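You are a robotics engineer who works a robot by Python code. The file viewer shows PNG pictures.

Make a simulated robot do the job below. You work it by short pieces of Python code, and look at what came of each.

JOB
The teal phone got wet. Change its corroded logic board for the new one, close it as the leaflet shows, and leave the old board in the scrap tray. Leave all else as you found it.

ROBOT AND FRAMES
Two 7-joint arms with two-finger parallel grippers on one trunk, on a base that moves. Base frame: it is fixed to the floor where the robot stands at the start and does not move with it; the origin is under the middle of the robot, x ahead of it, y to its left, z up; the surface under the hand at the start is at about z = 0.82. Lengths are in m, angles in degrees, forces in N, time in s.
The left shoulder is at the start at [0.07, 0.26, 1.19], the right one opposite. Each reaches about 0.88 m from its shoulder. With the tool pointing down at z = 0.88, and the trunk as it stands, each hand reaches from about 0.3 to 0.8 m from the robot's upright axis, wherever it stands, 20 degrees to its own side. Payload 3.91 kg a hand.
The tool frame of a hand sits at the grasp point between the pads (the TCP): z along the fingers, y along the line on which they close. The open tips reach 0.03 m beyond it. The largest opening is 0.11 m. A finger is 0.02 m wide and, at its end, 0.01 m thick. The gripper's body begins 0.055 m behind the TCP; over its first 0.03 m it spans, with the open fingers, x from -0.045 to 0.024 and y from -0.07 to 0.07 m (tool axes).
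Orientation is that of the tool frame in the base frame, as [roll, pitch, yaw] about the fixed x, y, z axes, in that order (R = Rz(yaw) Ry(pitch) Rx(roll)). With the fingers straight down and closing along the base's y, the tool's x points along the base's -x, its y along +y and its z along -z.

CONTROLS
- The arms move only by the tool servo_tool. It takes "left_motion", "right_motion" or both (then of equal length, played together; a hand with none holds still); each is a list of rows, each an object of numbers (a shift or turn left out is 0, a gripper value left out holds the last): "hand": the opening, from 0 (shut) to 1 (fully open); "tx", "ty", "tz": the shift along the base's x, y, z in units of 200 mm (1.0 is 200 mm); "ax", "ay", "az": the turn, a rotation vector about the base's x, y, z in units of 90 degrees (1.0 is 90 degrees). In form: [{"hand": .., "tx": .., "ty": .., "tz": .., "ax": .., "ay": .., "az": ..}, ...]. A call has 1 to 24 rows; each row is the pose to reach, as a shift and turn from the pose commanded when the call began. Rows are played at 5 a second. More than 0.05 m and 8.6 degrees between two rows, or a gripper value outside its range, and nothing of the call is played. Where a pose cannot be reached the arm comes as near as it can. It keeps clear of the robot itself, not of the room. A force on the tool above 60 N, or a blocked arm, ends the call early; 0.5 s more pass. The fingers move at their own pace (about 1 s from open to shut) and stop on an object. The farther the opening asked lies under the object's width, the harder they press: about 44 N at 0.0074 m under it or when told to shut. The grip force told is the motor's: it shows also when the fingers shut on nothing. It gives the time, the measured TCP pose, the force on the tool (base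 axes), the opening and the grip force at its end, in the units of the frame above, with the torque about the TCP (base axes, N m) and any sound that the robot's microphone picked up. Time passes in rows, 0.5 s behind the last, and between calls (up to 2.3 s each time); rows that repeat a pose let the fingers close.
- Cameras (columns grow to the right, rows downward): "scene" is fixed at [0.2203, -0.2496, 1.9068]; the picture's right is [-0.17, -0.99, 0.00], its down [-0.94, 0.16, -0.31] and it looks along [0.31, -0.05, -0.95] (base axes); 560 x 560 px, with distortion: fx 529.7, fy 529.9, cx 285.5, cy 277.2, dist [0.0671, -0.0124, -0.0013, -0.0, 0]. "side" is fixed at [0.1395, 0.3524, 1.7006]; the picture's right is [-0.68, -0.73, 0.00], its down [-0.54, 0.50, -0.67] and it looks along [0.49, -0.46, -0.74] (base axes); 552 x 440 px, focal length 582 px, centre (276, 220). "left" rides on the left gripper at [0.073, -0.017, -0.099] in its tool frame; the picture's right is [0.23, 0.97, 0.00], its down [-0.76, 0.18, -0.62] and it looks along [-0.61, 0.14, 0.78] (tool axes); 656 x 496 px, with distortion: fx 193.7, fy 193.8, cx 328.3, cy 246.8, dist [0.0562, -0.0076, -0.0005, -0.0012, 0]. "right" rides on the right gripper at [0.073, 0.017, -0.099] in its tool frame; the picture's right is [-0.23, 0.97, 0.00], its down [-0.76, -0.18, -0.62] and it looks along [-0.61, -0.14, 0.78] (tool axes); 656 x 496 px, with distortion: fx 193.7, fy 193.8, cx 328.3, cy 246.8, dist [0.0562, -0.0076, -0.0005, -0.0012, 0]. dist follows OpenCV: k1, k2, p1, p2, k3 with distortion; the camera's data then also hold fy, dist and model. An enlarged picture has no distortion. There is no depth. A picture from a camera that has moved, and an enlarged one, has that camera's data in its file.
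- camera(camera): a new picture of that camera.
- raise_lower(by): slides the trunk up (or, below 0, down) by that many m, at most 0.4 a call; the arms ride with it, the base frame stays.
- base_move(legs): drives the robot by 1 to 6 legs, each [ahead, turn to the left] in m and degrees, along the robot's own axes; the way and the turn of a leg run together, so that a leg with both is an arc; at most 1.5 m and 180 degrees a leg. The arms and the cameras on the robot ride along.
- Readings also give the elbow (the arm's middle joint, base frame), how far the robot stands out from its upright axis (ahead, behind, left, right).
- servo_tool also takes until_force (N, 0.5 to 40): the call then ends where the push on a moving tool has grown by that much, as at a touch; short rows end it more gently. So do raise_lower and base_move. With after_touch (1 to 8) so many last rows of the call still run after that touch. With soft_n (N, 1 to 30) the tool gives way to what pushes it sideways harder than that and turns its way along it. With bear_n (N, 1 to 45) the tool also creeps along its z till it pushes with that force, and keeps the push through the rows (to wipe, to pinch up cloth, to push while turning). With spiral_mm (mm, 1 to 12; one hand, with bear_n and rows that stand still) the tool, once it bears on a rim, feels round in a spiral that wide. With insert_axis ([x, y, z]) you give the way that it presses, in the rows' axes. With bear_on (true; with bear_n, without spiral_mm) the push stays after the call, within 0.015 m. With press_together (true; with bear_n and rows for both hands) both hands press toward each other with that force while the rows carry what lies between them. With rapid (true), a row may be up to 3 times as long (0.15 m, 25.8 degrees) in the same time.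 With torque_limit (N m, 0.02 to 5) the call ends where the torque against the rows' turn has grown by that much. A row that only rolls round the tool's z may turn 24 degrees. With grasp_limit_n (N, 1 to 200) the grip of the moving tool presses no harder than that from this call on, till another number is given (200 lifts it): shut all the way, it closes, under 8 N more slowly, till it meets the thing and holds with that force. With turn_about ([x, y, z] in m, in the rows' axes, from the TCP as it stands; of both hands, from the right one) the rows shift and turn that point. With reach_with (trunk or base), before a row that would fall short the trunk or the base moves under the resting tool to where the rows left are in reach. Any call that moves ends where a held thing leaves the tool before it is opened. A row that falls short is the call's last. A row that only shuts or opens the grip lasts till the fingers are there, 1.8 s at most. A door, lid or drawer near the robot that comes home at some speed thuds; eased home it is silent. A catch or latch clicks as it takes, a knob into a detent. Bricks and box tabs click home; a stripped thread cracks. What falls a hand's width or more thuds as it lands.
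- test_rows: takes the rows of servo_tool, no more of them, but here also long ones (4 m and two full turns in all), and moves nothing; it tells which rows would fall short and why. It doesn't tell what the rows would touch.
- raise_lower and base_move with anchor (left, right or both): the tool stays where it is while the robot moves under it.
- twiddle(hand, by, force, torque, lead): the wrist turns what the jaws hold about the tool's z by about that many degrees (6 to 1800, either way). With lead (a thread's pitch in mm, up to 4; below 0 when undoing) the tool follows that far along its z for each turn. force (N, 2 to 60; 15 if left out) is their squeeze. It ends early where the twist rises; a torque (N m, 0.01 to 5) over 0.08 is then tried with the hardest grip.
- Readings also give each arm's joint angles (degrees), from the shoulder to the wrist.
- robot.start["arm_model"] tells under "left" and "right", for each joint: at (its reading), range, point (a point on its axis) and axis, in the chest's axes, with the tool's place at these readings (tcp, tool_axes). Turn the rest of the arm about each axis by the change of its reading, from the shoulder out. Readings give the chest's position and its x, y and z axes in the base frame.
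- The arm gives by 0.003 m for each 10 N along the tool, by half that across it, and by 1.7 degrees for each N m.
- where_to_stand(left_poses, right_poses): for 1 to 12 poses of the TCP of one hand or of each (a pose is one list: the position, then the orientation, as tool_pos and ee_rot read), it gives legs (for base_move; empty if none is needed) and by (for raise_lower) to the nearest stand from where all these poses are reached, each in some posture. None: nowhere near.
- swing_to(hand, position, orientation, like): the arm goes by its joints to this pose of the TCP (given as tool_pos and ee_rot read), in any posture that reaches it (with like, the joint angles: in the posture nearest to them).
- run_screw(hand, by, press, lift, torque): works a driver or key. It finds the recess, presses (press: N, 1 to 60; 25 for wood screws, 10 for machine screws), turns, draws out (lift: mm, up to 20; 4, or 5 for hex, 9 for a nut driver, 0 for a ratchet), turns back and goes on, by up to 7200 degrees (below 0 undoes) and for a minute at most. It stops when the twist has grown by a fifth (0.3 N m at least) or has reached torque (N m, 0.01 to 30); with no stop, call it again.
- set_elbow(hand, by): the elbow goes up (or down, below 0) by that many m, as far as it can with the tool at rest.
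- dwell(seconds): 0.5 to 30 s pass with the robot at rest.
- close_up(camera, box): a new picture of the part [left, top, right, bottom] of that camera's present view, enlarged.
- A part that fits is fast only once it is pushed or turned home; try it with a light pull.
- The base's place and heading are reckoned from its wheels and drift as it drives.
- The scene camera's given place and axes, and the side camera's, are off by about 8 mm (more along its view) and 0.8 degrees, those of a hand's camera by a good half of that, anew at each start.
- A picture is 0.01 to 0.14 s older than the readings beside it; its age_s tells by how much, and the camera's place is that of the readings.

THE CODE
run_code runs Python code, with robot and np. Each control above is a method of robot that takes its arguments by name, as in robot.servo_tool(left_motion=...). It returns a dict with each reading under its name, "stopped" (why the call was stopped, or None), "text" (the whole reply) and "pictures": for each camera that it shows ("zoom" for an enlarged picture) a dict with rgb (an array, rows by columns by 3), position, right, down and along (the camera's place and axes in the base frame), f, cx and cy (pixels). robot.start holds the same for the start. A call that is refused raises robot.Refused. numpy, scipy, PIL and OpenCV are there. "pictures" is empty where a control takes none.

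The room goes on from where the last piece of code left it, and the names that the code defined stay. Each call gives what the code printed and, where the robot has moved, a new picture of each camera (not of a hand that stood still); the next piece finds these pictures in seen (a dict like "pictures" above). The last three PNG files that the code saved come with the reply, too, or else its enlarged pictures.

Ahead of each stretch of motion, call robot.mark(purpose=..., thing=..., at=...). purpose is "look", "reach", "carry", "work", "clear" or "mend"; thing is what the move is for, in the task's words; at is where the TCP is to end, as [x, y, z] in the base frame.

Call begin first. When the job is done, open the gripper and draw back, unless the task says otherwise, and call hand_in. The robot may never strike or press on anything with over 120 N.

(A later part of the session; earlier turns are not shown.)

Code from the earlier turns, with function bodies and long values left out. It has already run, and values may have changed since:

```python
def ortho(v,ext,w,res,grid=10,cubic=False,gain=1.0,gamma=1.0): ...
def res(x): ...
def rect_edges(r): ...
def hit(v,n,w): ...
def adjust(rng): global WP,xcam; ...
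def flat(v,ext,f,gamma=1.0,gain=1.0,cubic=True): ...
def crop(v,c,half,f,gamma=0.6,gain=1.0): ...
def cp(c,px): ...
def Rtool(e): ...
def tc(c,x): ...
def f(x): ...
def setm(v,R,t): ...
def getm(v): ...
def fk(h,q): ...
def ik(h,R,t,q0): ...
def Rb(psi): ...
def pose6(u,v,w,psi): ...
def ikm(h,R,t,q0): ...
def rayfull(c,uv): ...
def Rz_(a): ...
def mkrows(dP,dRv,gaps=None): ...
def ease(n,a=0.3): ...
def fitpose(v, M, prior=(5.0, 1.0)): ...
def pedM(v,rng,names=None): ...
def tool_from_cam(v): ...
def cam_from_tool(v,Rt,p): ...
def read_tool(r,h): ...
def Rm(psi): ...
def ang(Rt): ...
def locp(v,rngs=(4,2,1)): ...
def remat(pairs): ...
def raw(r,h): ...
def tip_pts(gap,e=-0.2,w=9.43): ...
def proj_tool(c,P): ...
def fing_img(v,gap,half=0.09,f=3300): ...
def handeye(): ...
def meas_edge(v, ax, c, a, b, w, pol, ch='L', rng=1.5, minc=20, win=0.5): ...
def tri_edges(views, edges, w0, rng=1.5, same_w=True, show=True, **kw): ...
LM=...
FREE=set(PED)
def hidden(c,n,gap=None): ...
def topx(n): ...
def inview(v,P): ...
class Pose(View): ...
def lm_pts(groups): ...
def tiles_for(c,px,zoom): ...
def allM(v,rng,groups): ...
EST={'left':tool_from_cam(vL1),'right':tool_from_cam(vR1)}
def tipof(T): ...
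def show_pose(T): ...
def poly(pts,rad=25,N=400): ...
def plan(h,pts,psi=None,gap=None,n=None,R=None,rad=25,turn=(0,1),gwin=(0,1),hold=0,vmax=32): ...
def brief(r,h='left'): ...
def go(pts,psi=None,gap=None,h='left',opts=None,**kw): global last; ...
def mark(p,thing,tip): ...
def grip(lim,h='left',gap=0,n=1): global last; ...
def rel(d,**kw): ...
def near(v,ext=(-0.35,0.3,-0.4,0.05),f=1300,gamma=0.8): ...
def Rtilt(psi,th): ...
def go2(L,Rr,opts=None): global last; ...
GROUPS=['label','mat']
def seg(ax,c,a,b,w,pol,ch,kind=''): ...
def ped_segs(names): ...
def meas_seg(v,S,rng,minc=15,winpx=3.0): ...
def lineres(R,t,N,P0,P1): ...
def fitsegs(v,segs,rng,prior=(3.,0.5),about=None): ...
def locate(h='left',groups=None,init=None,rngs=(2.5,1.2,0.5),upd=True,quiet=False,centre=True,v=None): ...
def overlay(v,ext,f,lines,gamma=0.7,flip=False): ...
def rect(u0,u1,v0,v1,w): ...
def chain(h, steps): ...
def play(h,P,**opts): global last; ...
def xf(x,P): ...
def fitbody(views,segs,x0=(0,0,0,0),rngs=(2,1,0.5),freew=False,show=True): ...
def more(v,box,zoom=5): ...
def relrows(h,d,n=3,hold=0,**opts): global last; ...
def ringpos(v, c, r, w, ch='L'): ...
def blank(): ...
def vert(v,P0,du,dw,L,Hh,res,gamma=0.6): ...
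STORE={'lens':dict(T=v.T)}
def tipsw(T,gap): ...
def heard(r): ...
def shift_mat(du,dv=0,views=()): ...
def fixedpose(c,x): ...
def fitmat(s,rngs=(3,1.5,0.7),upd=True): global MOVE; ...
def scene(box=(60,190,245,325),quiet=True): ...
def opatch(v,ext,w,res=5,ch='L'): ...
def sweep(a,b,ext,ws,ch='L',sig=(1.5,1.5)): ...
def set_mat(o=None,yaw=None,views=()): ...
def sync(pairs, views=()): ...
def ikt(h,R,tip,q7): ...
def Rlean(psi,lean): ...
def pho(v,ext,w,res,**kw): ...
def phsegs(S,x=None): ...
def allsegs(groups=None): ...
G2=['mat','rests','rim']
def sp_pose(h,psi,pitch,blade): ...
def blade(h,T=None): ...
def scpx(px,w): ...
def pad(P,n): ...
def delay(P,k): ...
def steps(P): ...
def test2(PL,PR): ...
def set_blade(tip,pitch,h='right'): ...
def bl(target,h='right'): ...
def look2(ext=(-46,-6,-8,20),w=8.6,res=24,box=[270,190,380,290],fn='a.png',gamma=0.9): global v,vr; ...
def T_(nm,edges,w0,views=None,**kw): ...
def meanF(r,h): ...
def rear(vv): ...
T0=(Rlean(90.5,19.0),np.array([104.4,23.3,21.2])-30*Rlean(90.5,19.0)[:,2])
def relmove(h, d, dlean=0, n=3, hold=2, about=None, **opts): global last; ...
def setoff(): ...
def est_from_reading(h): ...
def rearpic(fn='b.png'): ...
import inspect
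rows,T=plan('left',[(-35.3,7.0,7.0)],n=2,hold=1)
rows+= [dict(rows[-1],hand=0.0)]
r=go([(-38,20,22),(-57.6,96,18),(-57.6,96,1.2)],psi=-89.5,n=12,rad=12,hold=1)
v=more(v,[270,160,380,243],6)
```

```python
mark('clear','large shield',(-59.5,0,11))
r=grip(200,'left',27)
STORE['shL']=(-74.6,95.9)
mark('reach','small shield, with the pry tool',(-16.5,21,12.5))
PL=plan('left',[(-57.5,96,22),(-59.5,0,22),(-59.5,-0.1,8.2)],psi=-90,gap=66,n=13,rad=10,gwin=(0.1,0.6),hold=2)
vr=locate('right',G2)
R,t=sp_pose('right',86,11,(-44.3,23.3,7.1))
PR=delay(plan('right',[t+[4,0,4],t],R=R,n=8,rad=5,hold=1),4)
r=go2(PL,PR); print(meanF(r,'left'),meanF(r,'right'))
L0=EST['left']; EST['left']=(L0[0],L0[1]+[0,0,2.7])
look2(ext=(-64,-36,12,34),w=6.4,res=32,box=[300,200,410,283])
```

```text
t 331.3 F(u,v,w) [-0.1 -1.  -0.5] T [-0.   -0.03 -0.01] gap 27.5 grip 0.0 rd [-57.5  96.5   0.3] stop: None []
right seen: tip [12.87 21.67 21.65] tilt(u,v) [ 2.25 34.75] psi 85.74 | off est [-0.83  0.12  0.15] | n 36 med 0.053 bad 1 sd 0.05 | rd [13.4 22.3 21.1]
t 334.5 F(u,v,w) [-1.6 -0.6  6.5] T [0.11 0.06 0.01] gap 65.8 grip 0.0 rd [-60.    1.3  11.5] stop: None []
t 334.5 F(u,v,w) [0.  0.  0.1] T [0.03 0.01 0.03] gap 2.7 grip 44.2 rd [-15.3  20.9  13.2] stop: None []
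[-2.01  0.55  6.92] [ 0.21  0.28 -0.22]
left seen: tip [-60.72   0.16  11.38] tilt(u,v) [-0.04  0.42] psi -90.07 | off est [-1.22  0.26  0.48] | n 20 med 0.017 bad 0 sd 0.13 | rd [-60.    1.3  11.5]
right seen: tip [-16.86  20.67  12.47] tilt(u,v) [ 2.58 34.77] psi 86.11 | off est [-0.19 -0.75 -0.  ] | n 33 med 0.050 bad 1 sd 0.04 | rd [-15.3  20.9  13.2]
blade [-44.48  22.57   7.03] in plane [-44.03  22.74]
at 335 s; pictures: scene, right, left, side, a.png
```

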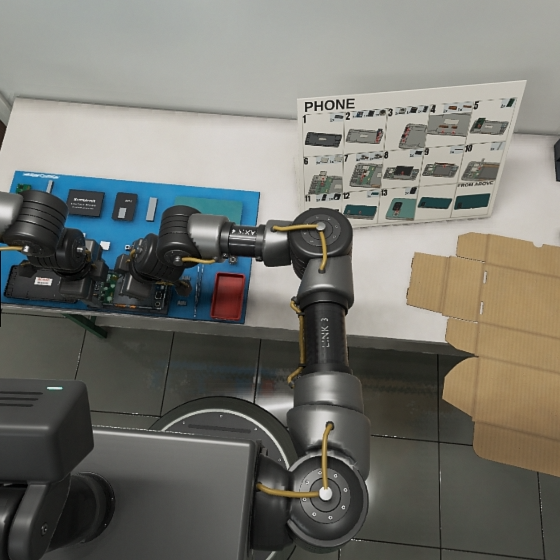

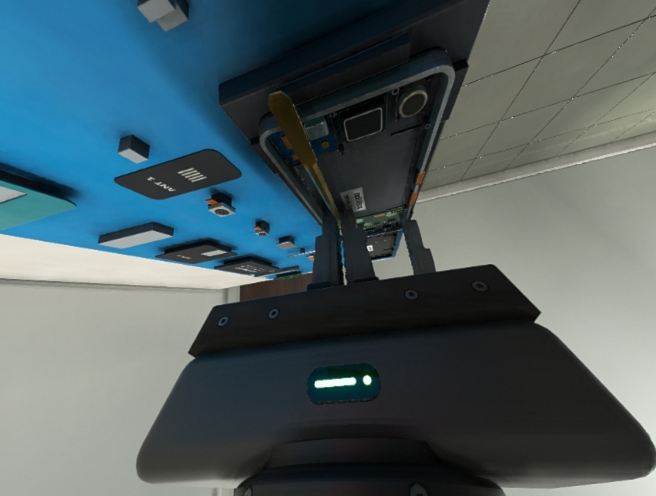

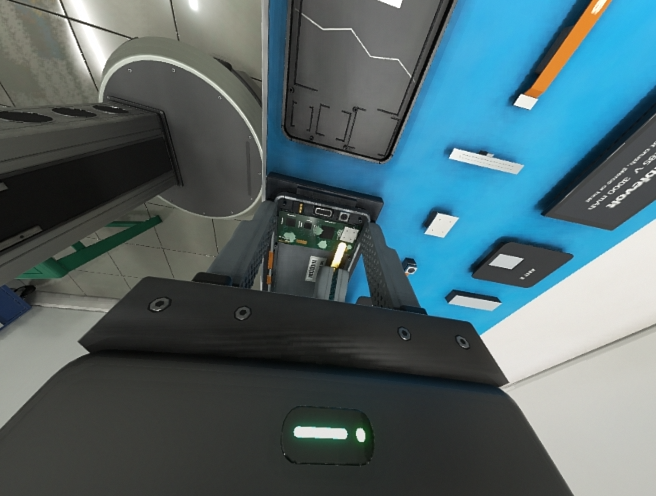

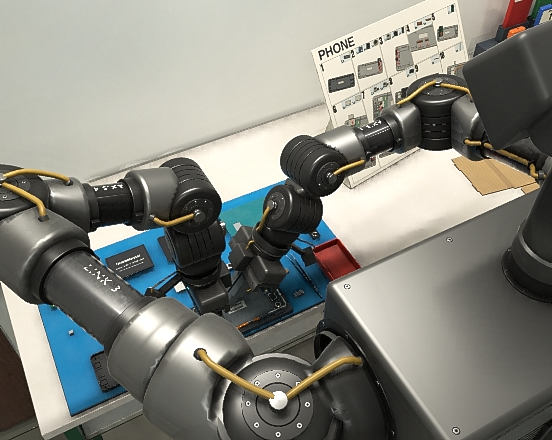

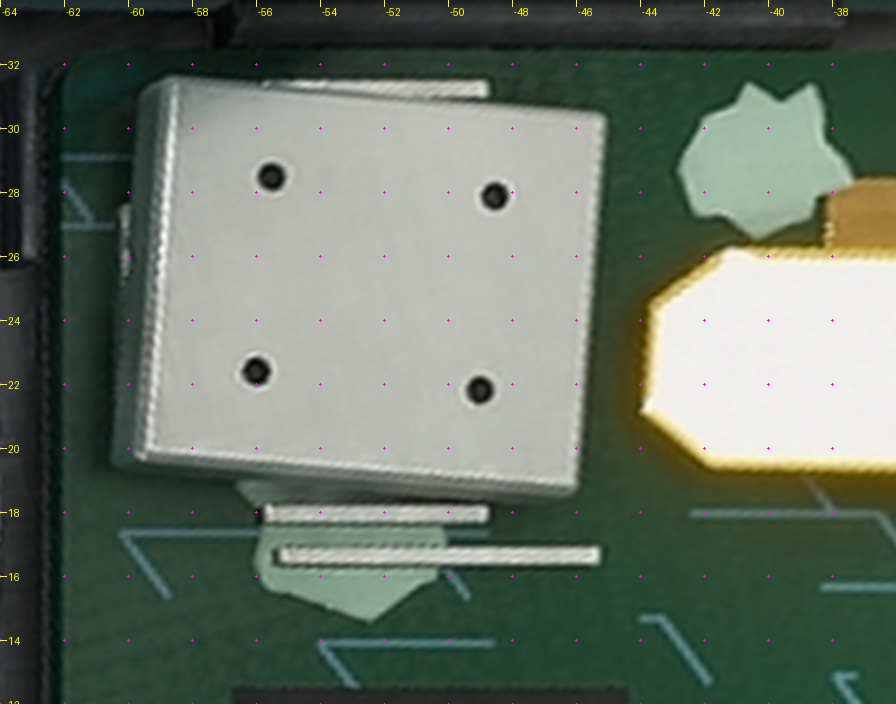

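```python
setoff()
mark('work','small shield, pry loose',tipof(EST['right'])+[-4,1,0])
r=relmove('right',(-3.6,1.0,-0.4),n=4,hold=2); est_from_reading('left'); print(meanF(r,'left'),heard(r))
look2(ext=(-64,-36,12,34),w=6.4,res=32,box=[300,200,410,283])
```

```text
t 335.8 F(u,v,w) [3.  0.7 1.3] T [0.01 0.   0.  ] gap 2.7 grip 44.5 rd [-18.   21.3  11.2] stop: None []
meanF [ 2.74 -0.01  2.78]
[-2.69 -0.4   5.72] []
left seen: tip [-60.75   0.19  11.49] tilt(u,v) [-0.1   0.41] psi -90.08 | off est [-0.08  0.01  0.11] | n 20 med 0.011 bad 0 sd 0.13 | rd [-60.    1.3  11.5]
right seen: tip [-19.09  21.89  11.92] tilt(u,v) [ 2.61 34.81] psi 86.09 | off est [0.49 0.87 1.41] | n 31 med 0.057 bad 1 sd 0.04 | rd [-18.   21.3  11.2]
blade [-46.71  23.8    6.5 ] in plane [-46.65  23.83]
at 336 s; pictures: scene, side, a.png
```

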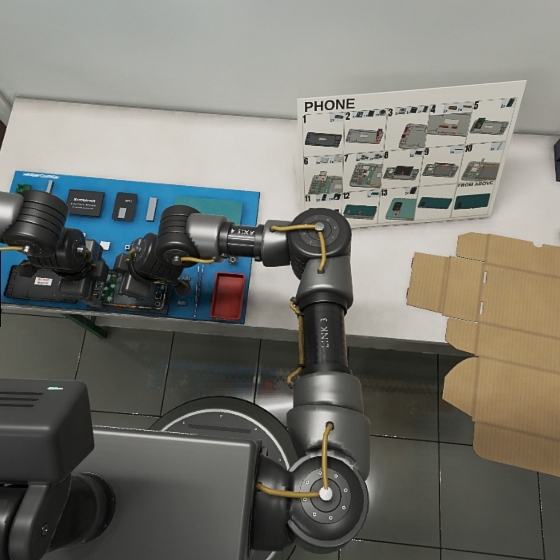

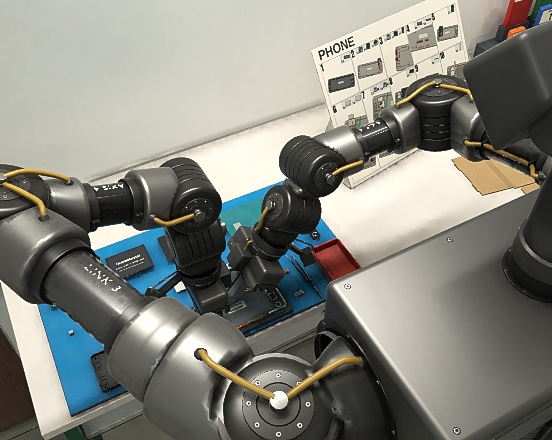

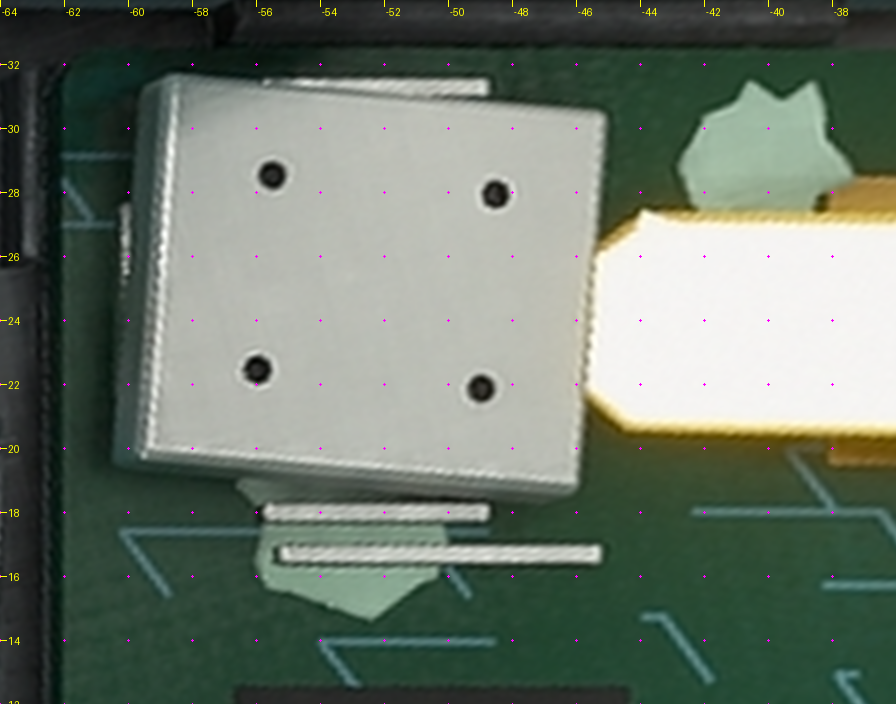

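```python
setoff()
t0=tipof(EST['right'])
P=chain('right',[dict(pts=[t0+[-3.2,0.2,0.3]],n=3,hold=2),dict(pts=[t0+[-3.4,0.2,4.9]],n=5,hold=2)])
r=play('right',P); est_from_reading('right'); est_from_reading('left'); print(meanF(r,'right'),meanF(r,'left'),heard(r))
look2(ext=(-72,-36,10,36),w=8.0,res=28,box=[300,200,410,283])
```

```text
t 338.3 F(u,v,w) [ 0.4 -0.6  0. ] T [-0.02  0.   -0.01] gap 2.7 grip 43.8 rd [-22.4  22.4  16.9] stop: None ['heard: pop']
[-0.   -0.25  0.21] [-0.75 -0.12  6.29] ['heard: pop']
left seen: tip [-59.92   0.26  11.42] tilt(u,v) [-0.06  0.32] psi -90.05 | off est [ 0.55  1.06 -0.17] | n 19 med 0.017 bad 0 sd 0.14 | rd [-59.7   0.4  11.6]
right seen: tip [-23.42  22.33  15.92] tilt(u,v) [ 2.52 35.09] psi 86.12 | off est [ 0.08 -0.69 -1.65] | n 31 med 0.034 bad 1 sd 0.03 | rd [-22.4  22.4  16.9]
blade [-51.07  24.19  10.64] in plane [-49.3   24.95]
at 338 s; pictures: scene, right, side, a.png
```

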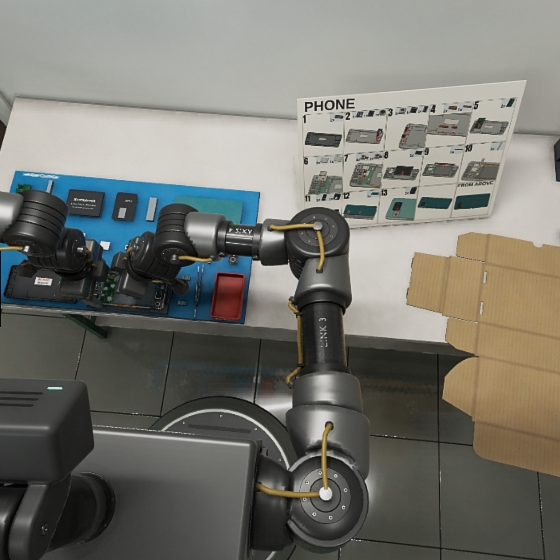

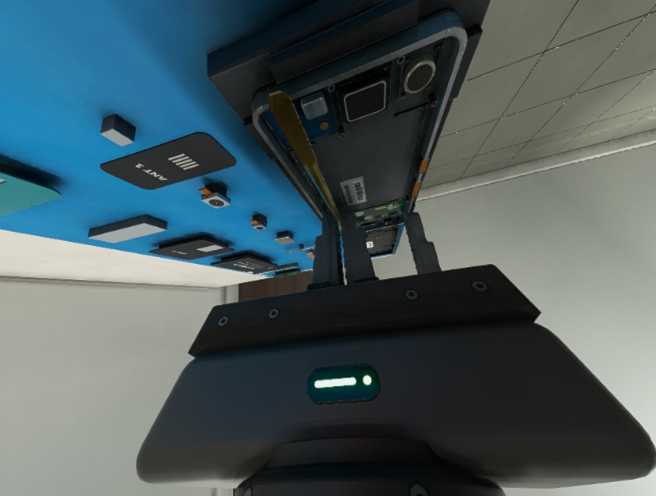

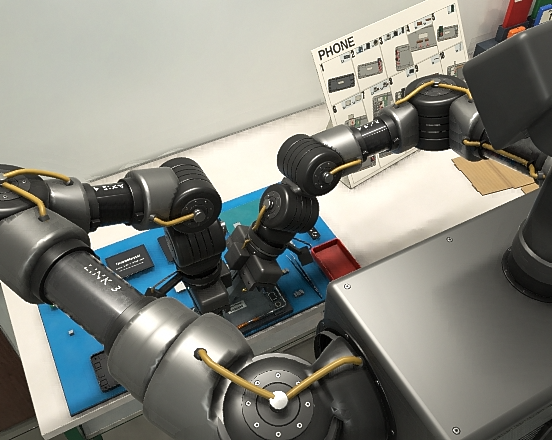

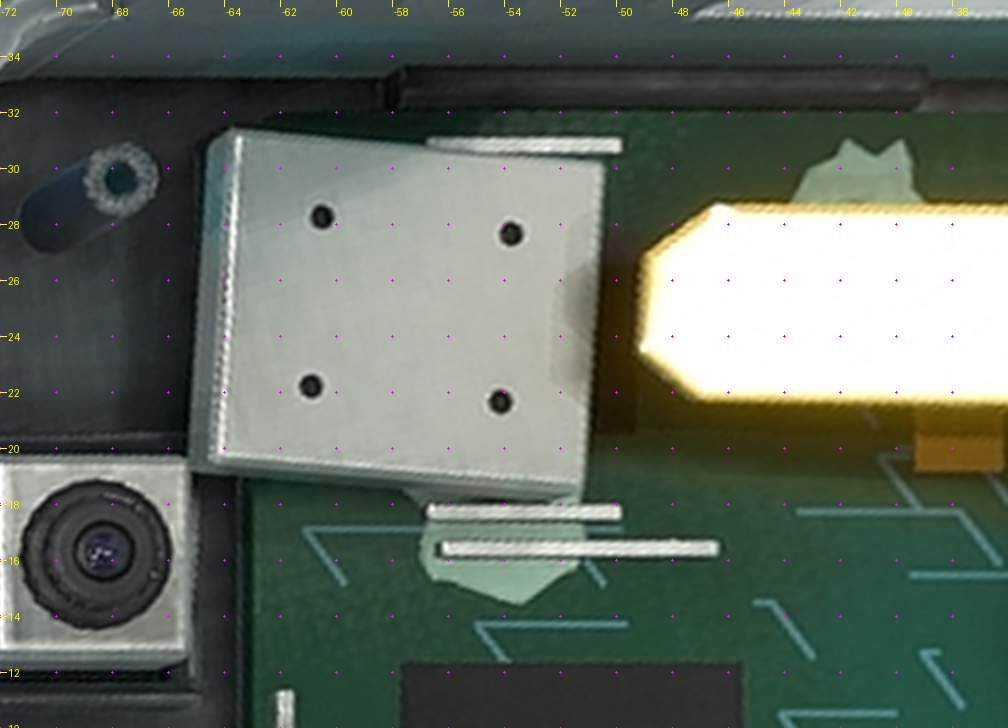

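```python
print(np.round(Rm(-180)[:,0],2),np.round(Rm(-90)[:,0],2))
L0=EST['left']; EST['left']=(L0[0],L0[1]+[0,0,-3.1])
PL=plan('left',[(-60,0.2,24),(-150,18,28)],psi=-180,gap=17.5,n=18,rad=12,turn=(0.2,1),gwin=(0.15,0.9))
R,t=sp_pose('right',90,28,(-67.6,24.0,9.6))
PR=delay(plan('right',[t+[6,0,3],t],R=R,n=9,rad=5,hold=1),11)
test2(PL,PR); print(t)
```

```text
[0. 1. 0.] [-1. -0.  0.]
(18, np.float64(8.2), np.float64(8.92)) (21, np.float64(5.0), np.float64(2.8)) every row is in reach
[-42.6837  24.0598  22.8379]
at 338 s; pictures: scene, side
```

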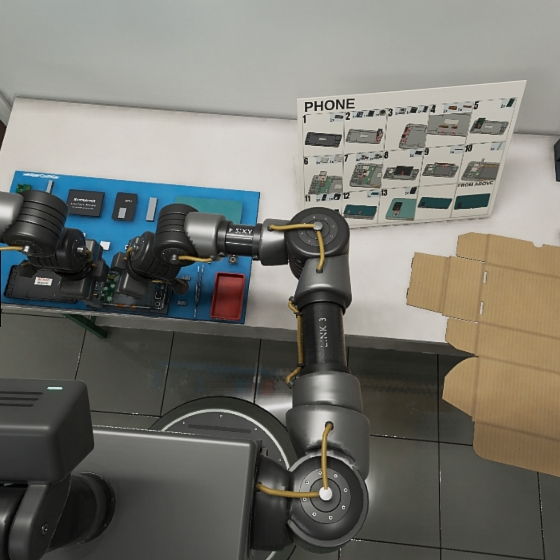

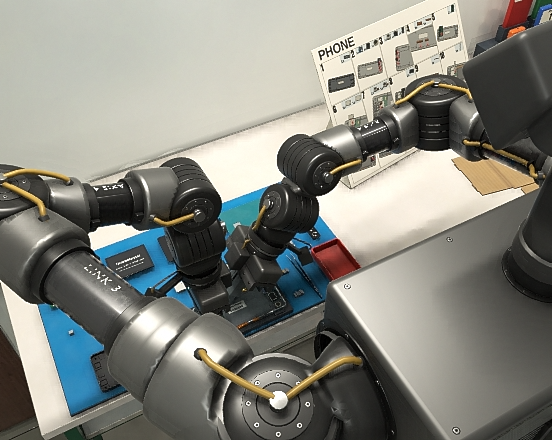

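```python
PL=plan('left',[(-60,0.2,24),(-150,18,28)],psi=-180,gap=17.5,n=21,rad=12,turn=(0.25,1),gwin=(0.15,0.9))
PR=delay(plan('right',[t+[6,0,3],t],R=R,n=9,rad=5,hold=1),13)
print(steps(PL))
mark('reach','small shield, blade behind its far edge',t)
r=go2(PL,PR)
v=locate('left',['label','mat','rim'])
q=Pose('left'); cam_from_tool(q,*EST['left']); ok,px=inview(q,np.array([[-55,24,8.]])); c=px[0]; print(c)
v=more(v,[c[0]-54,c[1]-41,c[0]+55,c[1]+41],6)
vr=locate('right',G2); print(blade('right'))
ortho(v,(-76,-36,8,38),8.6,24,cubic=True,gamma=0.9,grid=2).save('a.png')
```

```text
(21, np.float64(7.1), np.float64(8.16))
t 343.2 F(u,v,w) [-0.1 -0.7  0.3] T [-0.03  0.01  0.01] gap 17.9 grip 0.0 rd [-148.1   18.2   28.2] stop: None []
t 343.2 F(u,v,w) [ 0.6  0.5 -0.9] T [0.03 0.01 0.  ] gap 2.7 grip 43.8 rd [-41.6  23.7  23. ] stop: None []
left seen: tip [-149.6    17.17   28.49] tilt(u,v) [-0.03  0.13] psi -180.00 | off est [ 0.4  -0.83  0.49] | n 32 med 0.041 bad 2 sd 0.05 | rd [-148.1   18.2   28.2]
[428.6013 225.9737]
right seen: tip [-42.24  24.57  23.77] tilt(u,v) [ 0.03 17.86] psi 90.19 | off est [0.44 0.51 0.93] | n 20 med 0.032 bad 1 sd 0.06 | rd [-41.6  23.7  23. ]
[-67.1271  24.4632  10.4746]
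at 343 s; pictures: scene, right, left, side, a.png
```

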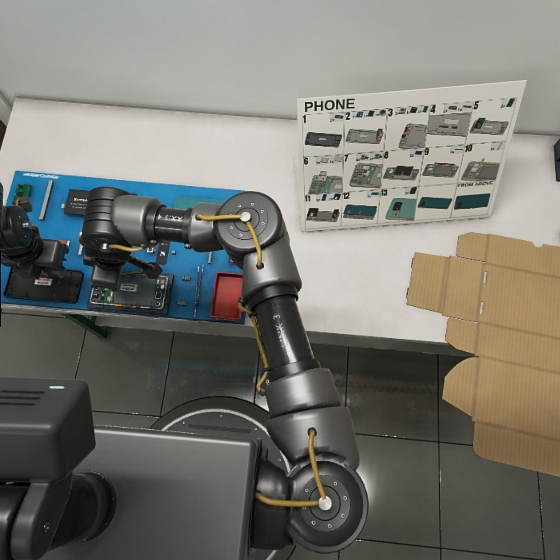

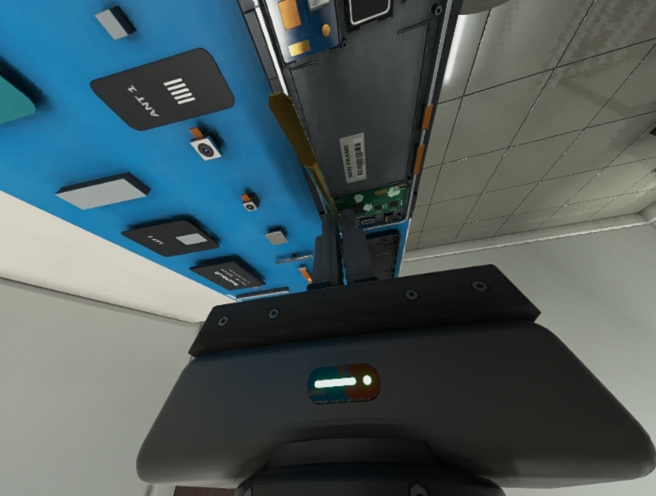

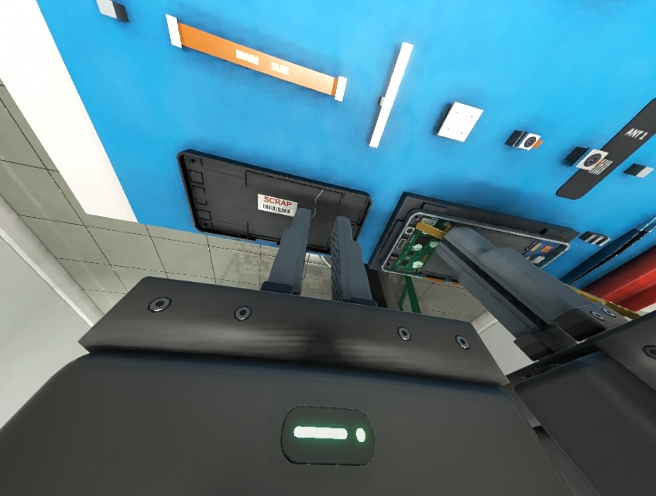

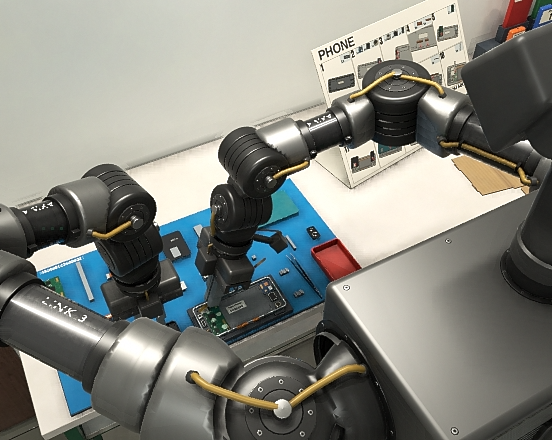

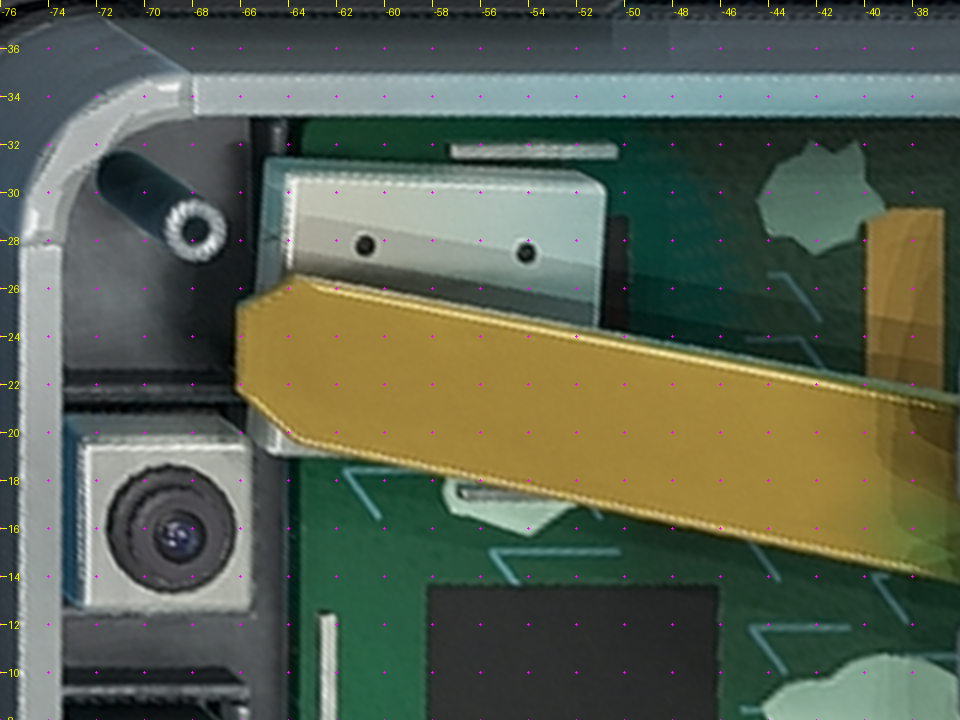

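```python
mark('work','small shield, draw onto the open board',bl((-52.3,24.3,7.35)))
r=go([bl((-68.1,24.1,7.8))],h='right',n=3,hold=2); print(meanF(r,'right'))
vr=locate('right',G2); print(blade('right'))
v=locate('left',['label','mat','rim'],quiet=True); v=more(v,[c[0]-54,c[1]-41,c[0]+55,c[1]+41],6)
ortho(v,(-76,-36,8,38),8.0,24,cubic=True,gamma=0.9,grid=2).save('a.png')
```

```text
t 344.2 F(u,v,w) [ 0.4  0.3 -0.7] T [-0.    0.01 -0.03] gap 2.7 grip 44.0 rd [-42.2  24.3  20.9] stop: None []
[ 0.12  0.01 -0.08]
right seen: tip [-42.97  23.97  20.83] tilt(u,v) [ 0.08 17.88] psi 90.18 | off est [ 0.25 -0.24 -0.27] | n 20 med 0.036 bad 1 sd 0.06 | rd [-42.2  24.3  20.9]
[-67.855   23.8783   7.5429]
at 344 s; pictures: scene, side, a.png
```

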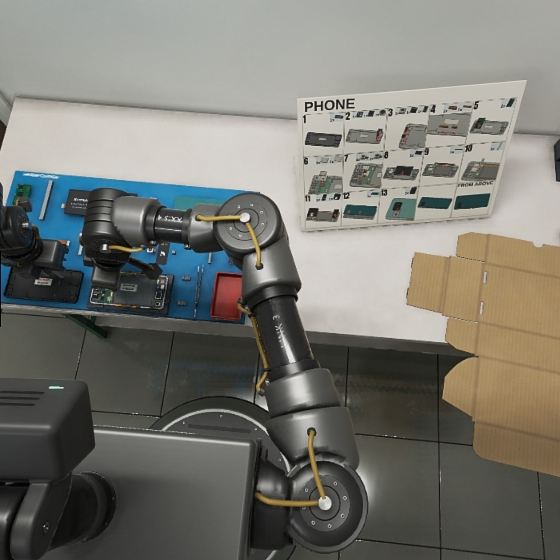

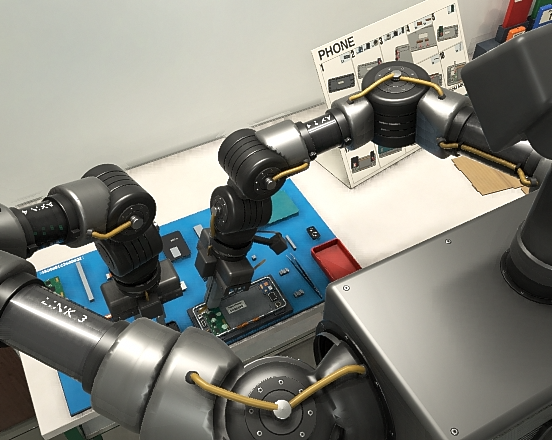

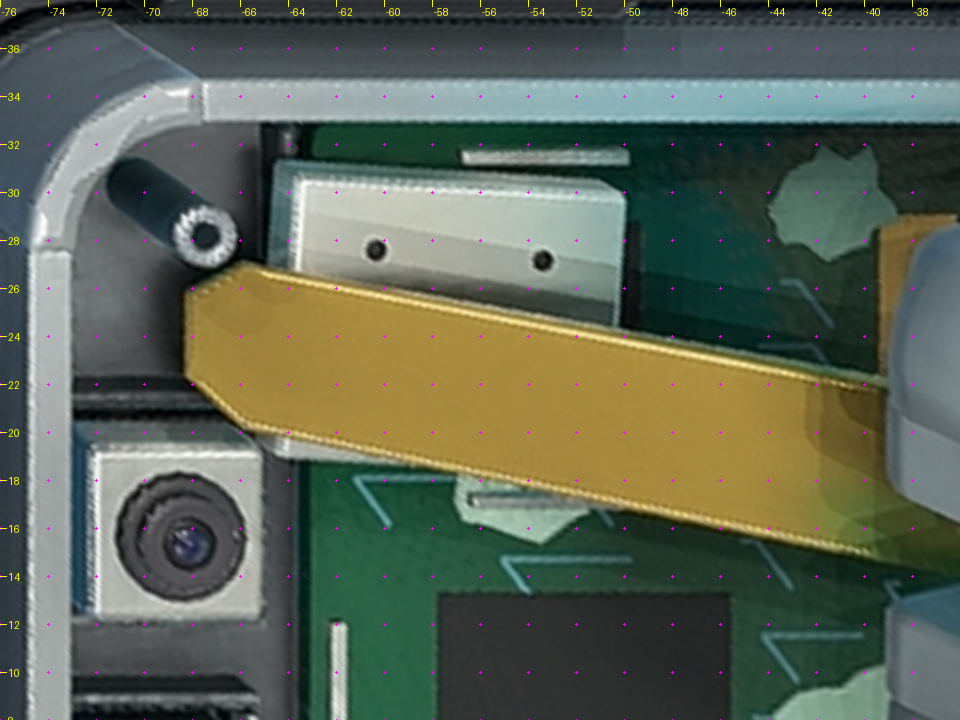

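```python
setoff()
r=relmove('right',(15.6,0.1,-0.15),n=7,hold=1,until_force=2.0); print(heard(r))
vr=locate('right',G2); print(blade('right'))
v=locate('left',['label','mat','rim'],quiet=True); v=more(v,[c[0]-54,c[1]-41,c[0]+55,c[1]+41],6)
ortho(v,(-70,-30,8,38),8.0,24,cubic=True,gamma=0.9,grid=2).save('a.png')
```

```text
t 346.0 F(u,v,w) [-0.8 -0.4  0.6] T [-0.04  0.01  0.  ] gap 2.7 grip 43.8 rd [-28.4  24.5  21.3] stop: None []
meanF None
[]
right seen: tip [-28.36  23.55  21.16] tilt(u,v) [ 0.24 18.26] psi 90.18 | off est [ 0.78 -0.62 -0.09] | n 29 med 0.063 bad 4 sd 0.06 | rd [-28.4  24.5  21.3]
[-53.3329  23.5201   8.0347]
at 346 s; pictures: scene, right, side, a.png
```

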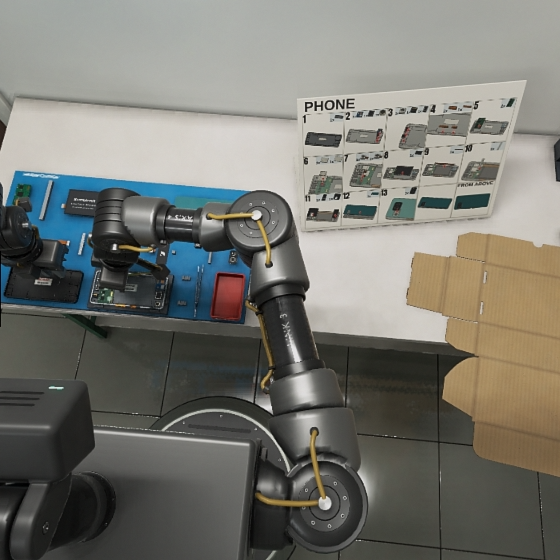

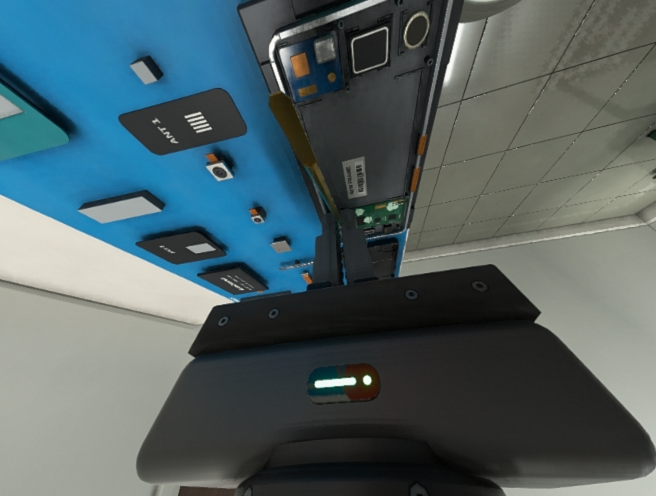

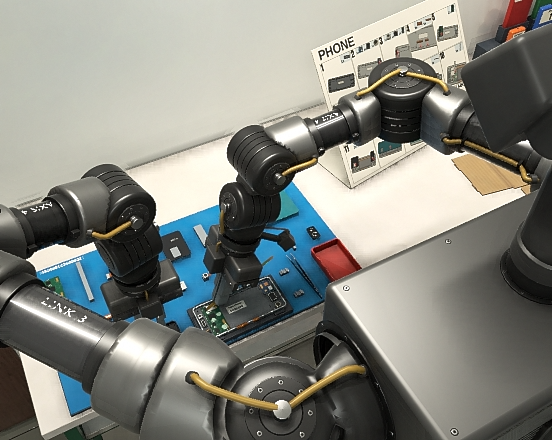

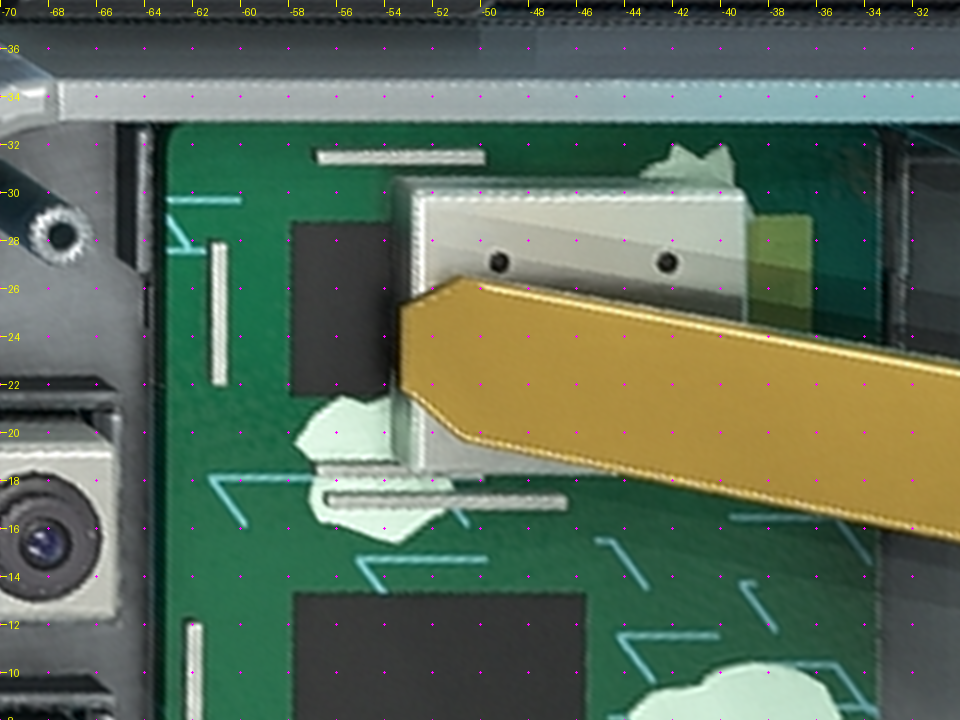

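```python
Rr=Rlean(90,35)
PR=plan('right',[tipof(EST['right'])+[-0.5,0,7],(52,5,32)],R=Rr,n=11,rad=5,turn=(0.1,1))
PL=delay(plan('left',[(-45.8,20.2,24),(-45.8,20.2,11.3)],psi=-180,gap=16.5,n=12,rad=14,hold=1),3)
test2(PL,PR)
mark('reach','small shield',(-45.8,20.2,7.4))
r=go2(PL,PR)
v=locate('left',['label','mat','rim']); v=more(v,[270,170,380,253],6)
ortho(v,(-72,-22,4,40),8.0,20,cubic=True,gamma=0.8,grid=2).save('a.png')
```

```text
(16, np.float64(13.4), np.float64(0.02)) (11, np.float64(12.6), np.float64(2.42)) every row is in reach
t 349.5 F(u,v,w) [ 0.4 -0.7 -0.2] T [0.   0.03 0.  ] gap 16.7 grip 0.0 rd [-45.7  22.1  11.8] stop: None []
t 349.5 F(u,v,w) [-0.6 -0.4 -0.3] T [ 0.02  0.01 -0.05] gap 2.7 grip 43.9 rd [52.9  5.8 30.7] stop: None []
left seen: tip [-44.39  19.38   8.13] tilt(u,v) [-1.16 -0.43] psi 179.64 | off est [ 1.41 -0.82 -3.17] | n 29 med 0.072 bad 5 sd 0.05 | rd [-45.7  22.1  11.8]
at 349 s; pictures: scene, right, left, side, a.png
```

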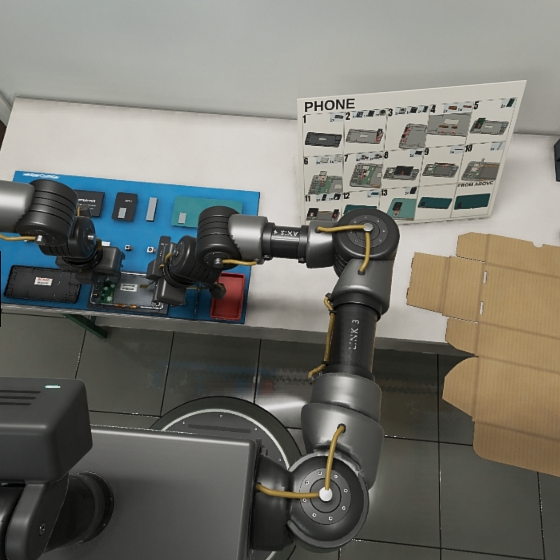

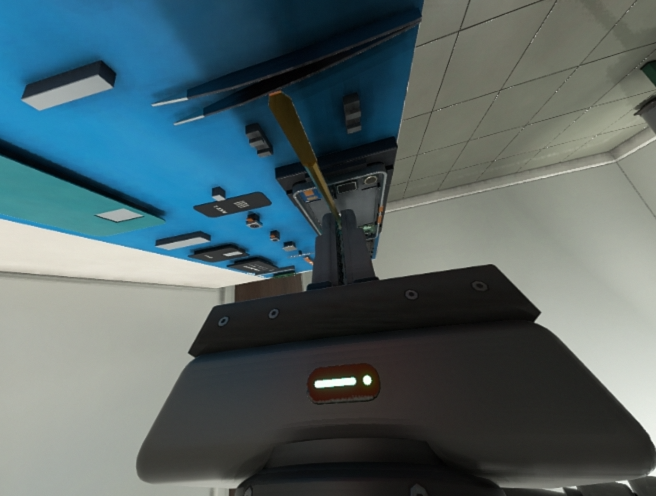

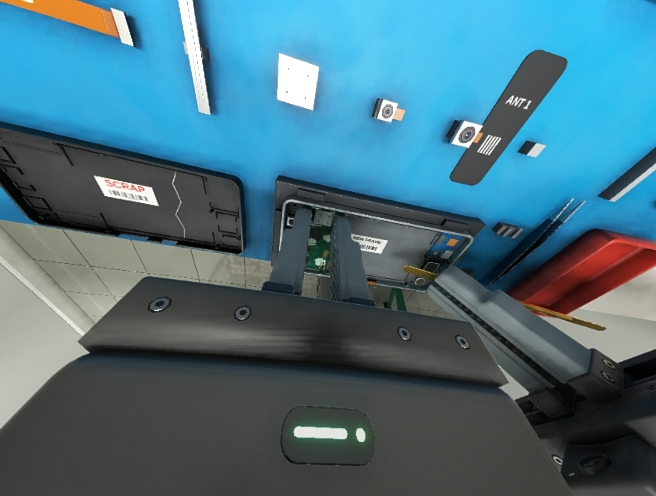

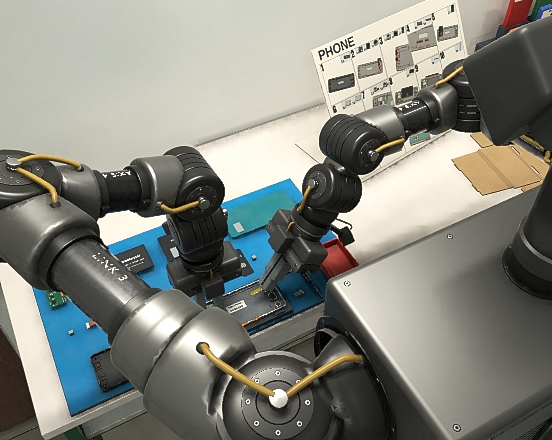

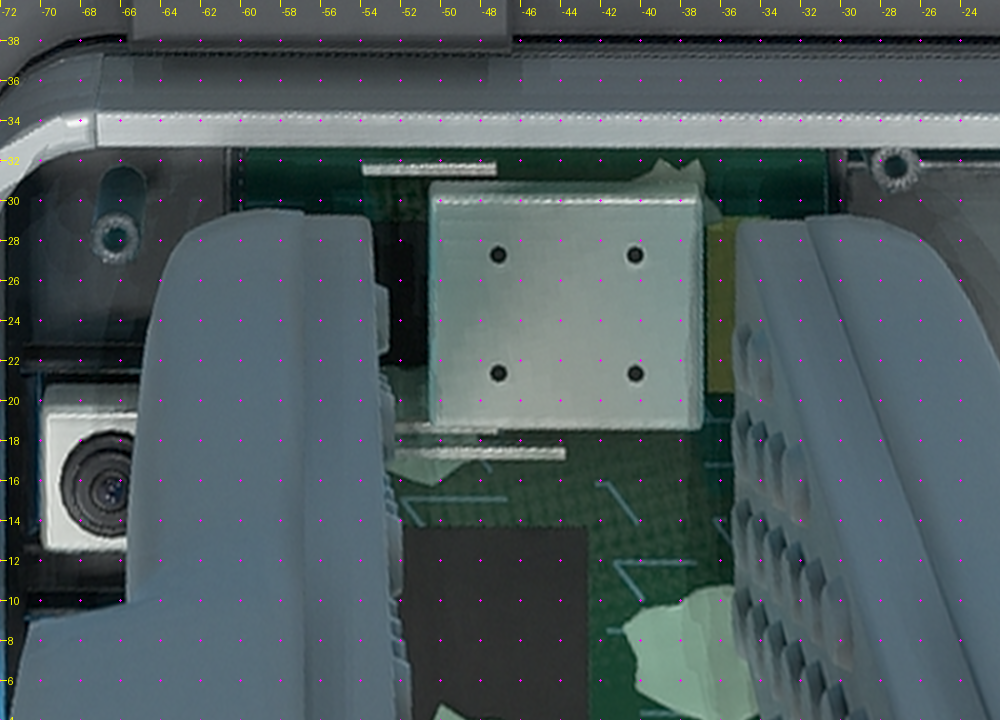

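```python
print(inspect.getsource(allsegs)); print({k:len(x) for k,x in GROUPS.items()},G2,FREE)
T0=PL[1]
for g in (['label','mat'],['label','rim'],['label','mat','rim'],G2):
    for rg in ((2.5,1.2,0.5),(1.2,0.8,0.5)):
        try: locate('left',g,init=T0,upd=False,v=v,rngs=rg)
        except Exception as e: print(g,e)
```

```text
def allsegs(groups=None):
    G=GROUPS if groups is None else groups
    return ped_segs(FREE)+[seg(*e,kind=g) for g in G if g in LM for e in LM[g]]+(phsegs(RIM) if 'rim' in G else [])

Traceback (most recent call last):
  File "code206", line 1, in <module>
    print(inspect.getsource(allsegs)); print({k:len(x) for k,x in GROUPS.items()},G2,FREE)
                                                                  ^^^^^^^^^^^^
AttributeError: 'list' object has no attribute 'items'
at 349 s; pictures: none, as the robot has not moved
```

```python
FREE.discard('shL'); FREE.update({'camS','brk'}); print({k:len(x) for k,x in LM.items()},GROUPS,G2)
T0=PL[1]
for g in (['label','mat'],['label','rim'],['label','mat','rim'],G2):
    try: locate('left',g,init=T0,upd=False)
    except Exception as e: print(g,e)
v=locate('left',['label','mat','rim'],init=T0); v=more(v,[270,170,380,253],6)
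ortho(v,(-72,-22,4,40),8.0,20,cubic=True,gamma=0.8,grid=2).save('a.png')
```

```text
{'label': 6, 'mat': 8, 'cover': 15, 'rests': 12} ['label', 'mat'] ['mat', 'rests', 'rim']
left seen: tip [-46.96  21.36  11.02] tilt(u,v) [0.14 0.02] psi 179.53 | off est [-1.16  1.16 -0.28] | n 17 med 0.033 bad 0 sd 0.08 | rd [-45.7  22.1  11.8]
left seen: tip [-47.52  21.17  11.27] tilt(u,v) [ 0.05 -0.3 ] psi 179.64 | off est [-1.72  0.97 -0.03] | n 32 med 0.054 bad 0 sd 0.08 | rd [-45.7  22.1  11.8]
left seen: tip [-47.55  21.17  11.27] tilt(u,v) [ 0.08 -0.28] psi 179.62 | off est [-1.75  0.97 -0.03] | n 34 med 0.054 bad 0 sd 0.08 | rd [-45.7  22.1  11.8]
left seen: tip [-46.97  21.17  11.52] tilt(u,v) [-0.1   0.05] psi 179.62 | off est [-1.17  0.97  0.22] | n 32 med 0.066 bad 2 sd 0.12 | rd [-45.7  22.1  11.8]
left seen: tip [-47.55  21.17  11.27] tilt(u,v) [ 0.08 -0.28] psi 179.62 | off est [-1.75  0.97 -0.03] | n 34 med 0.055 bad 0 sd 0.08 | rd [-45.7  22.1  11.8]
at 349 s; pictures: a.png
```

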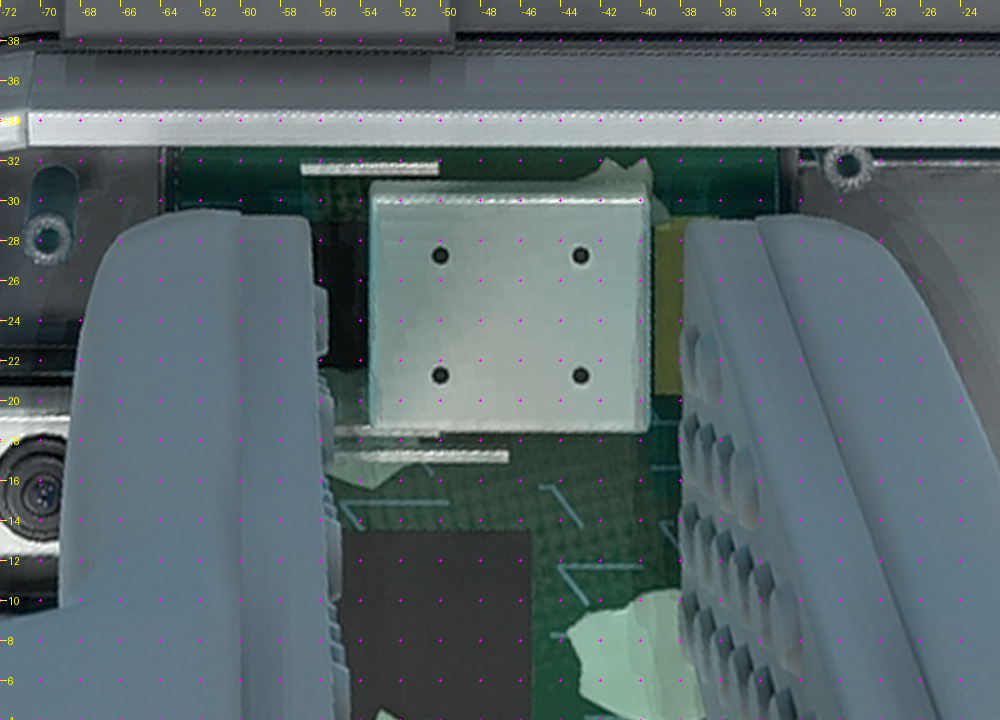

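```python
r=go([(-46.5,20.3,10.0),(-46.5,20.3,7.0)],n=4,rad=1,hold=2); print(meanF(r,'left'))
v=locate('left',['label','mat','rim']); v=more(v,[270,170,380,253],6)
ortho(v,(-72,-22,4,40),8.0,20,cubic=True,gamma=0.8,grid=2).save('a.png')
```

```text
t 350.8 F(u,v,w) [ 1.1 -0.3  1.5] T [0.   0.03 0.01] gap 16.7 grip 0.1 rd [-43.7  21.4   7.2] stop: None []
[ 0.36 -0.12  0.97]
left seen: tip [-45.61  20.53   7.52] tilt(u,v) [ 0.09 -0.28] psi 179.63 | off est [0.89 0.23 0.52] | n 34 med 0.053 bad 0 sd 0.07 | rd [-43.7  21.4   7.2]
at 351 s; pictures: scene, left, side, a.png
```

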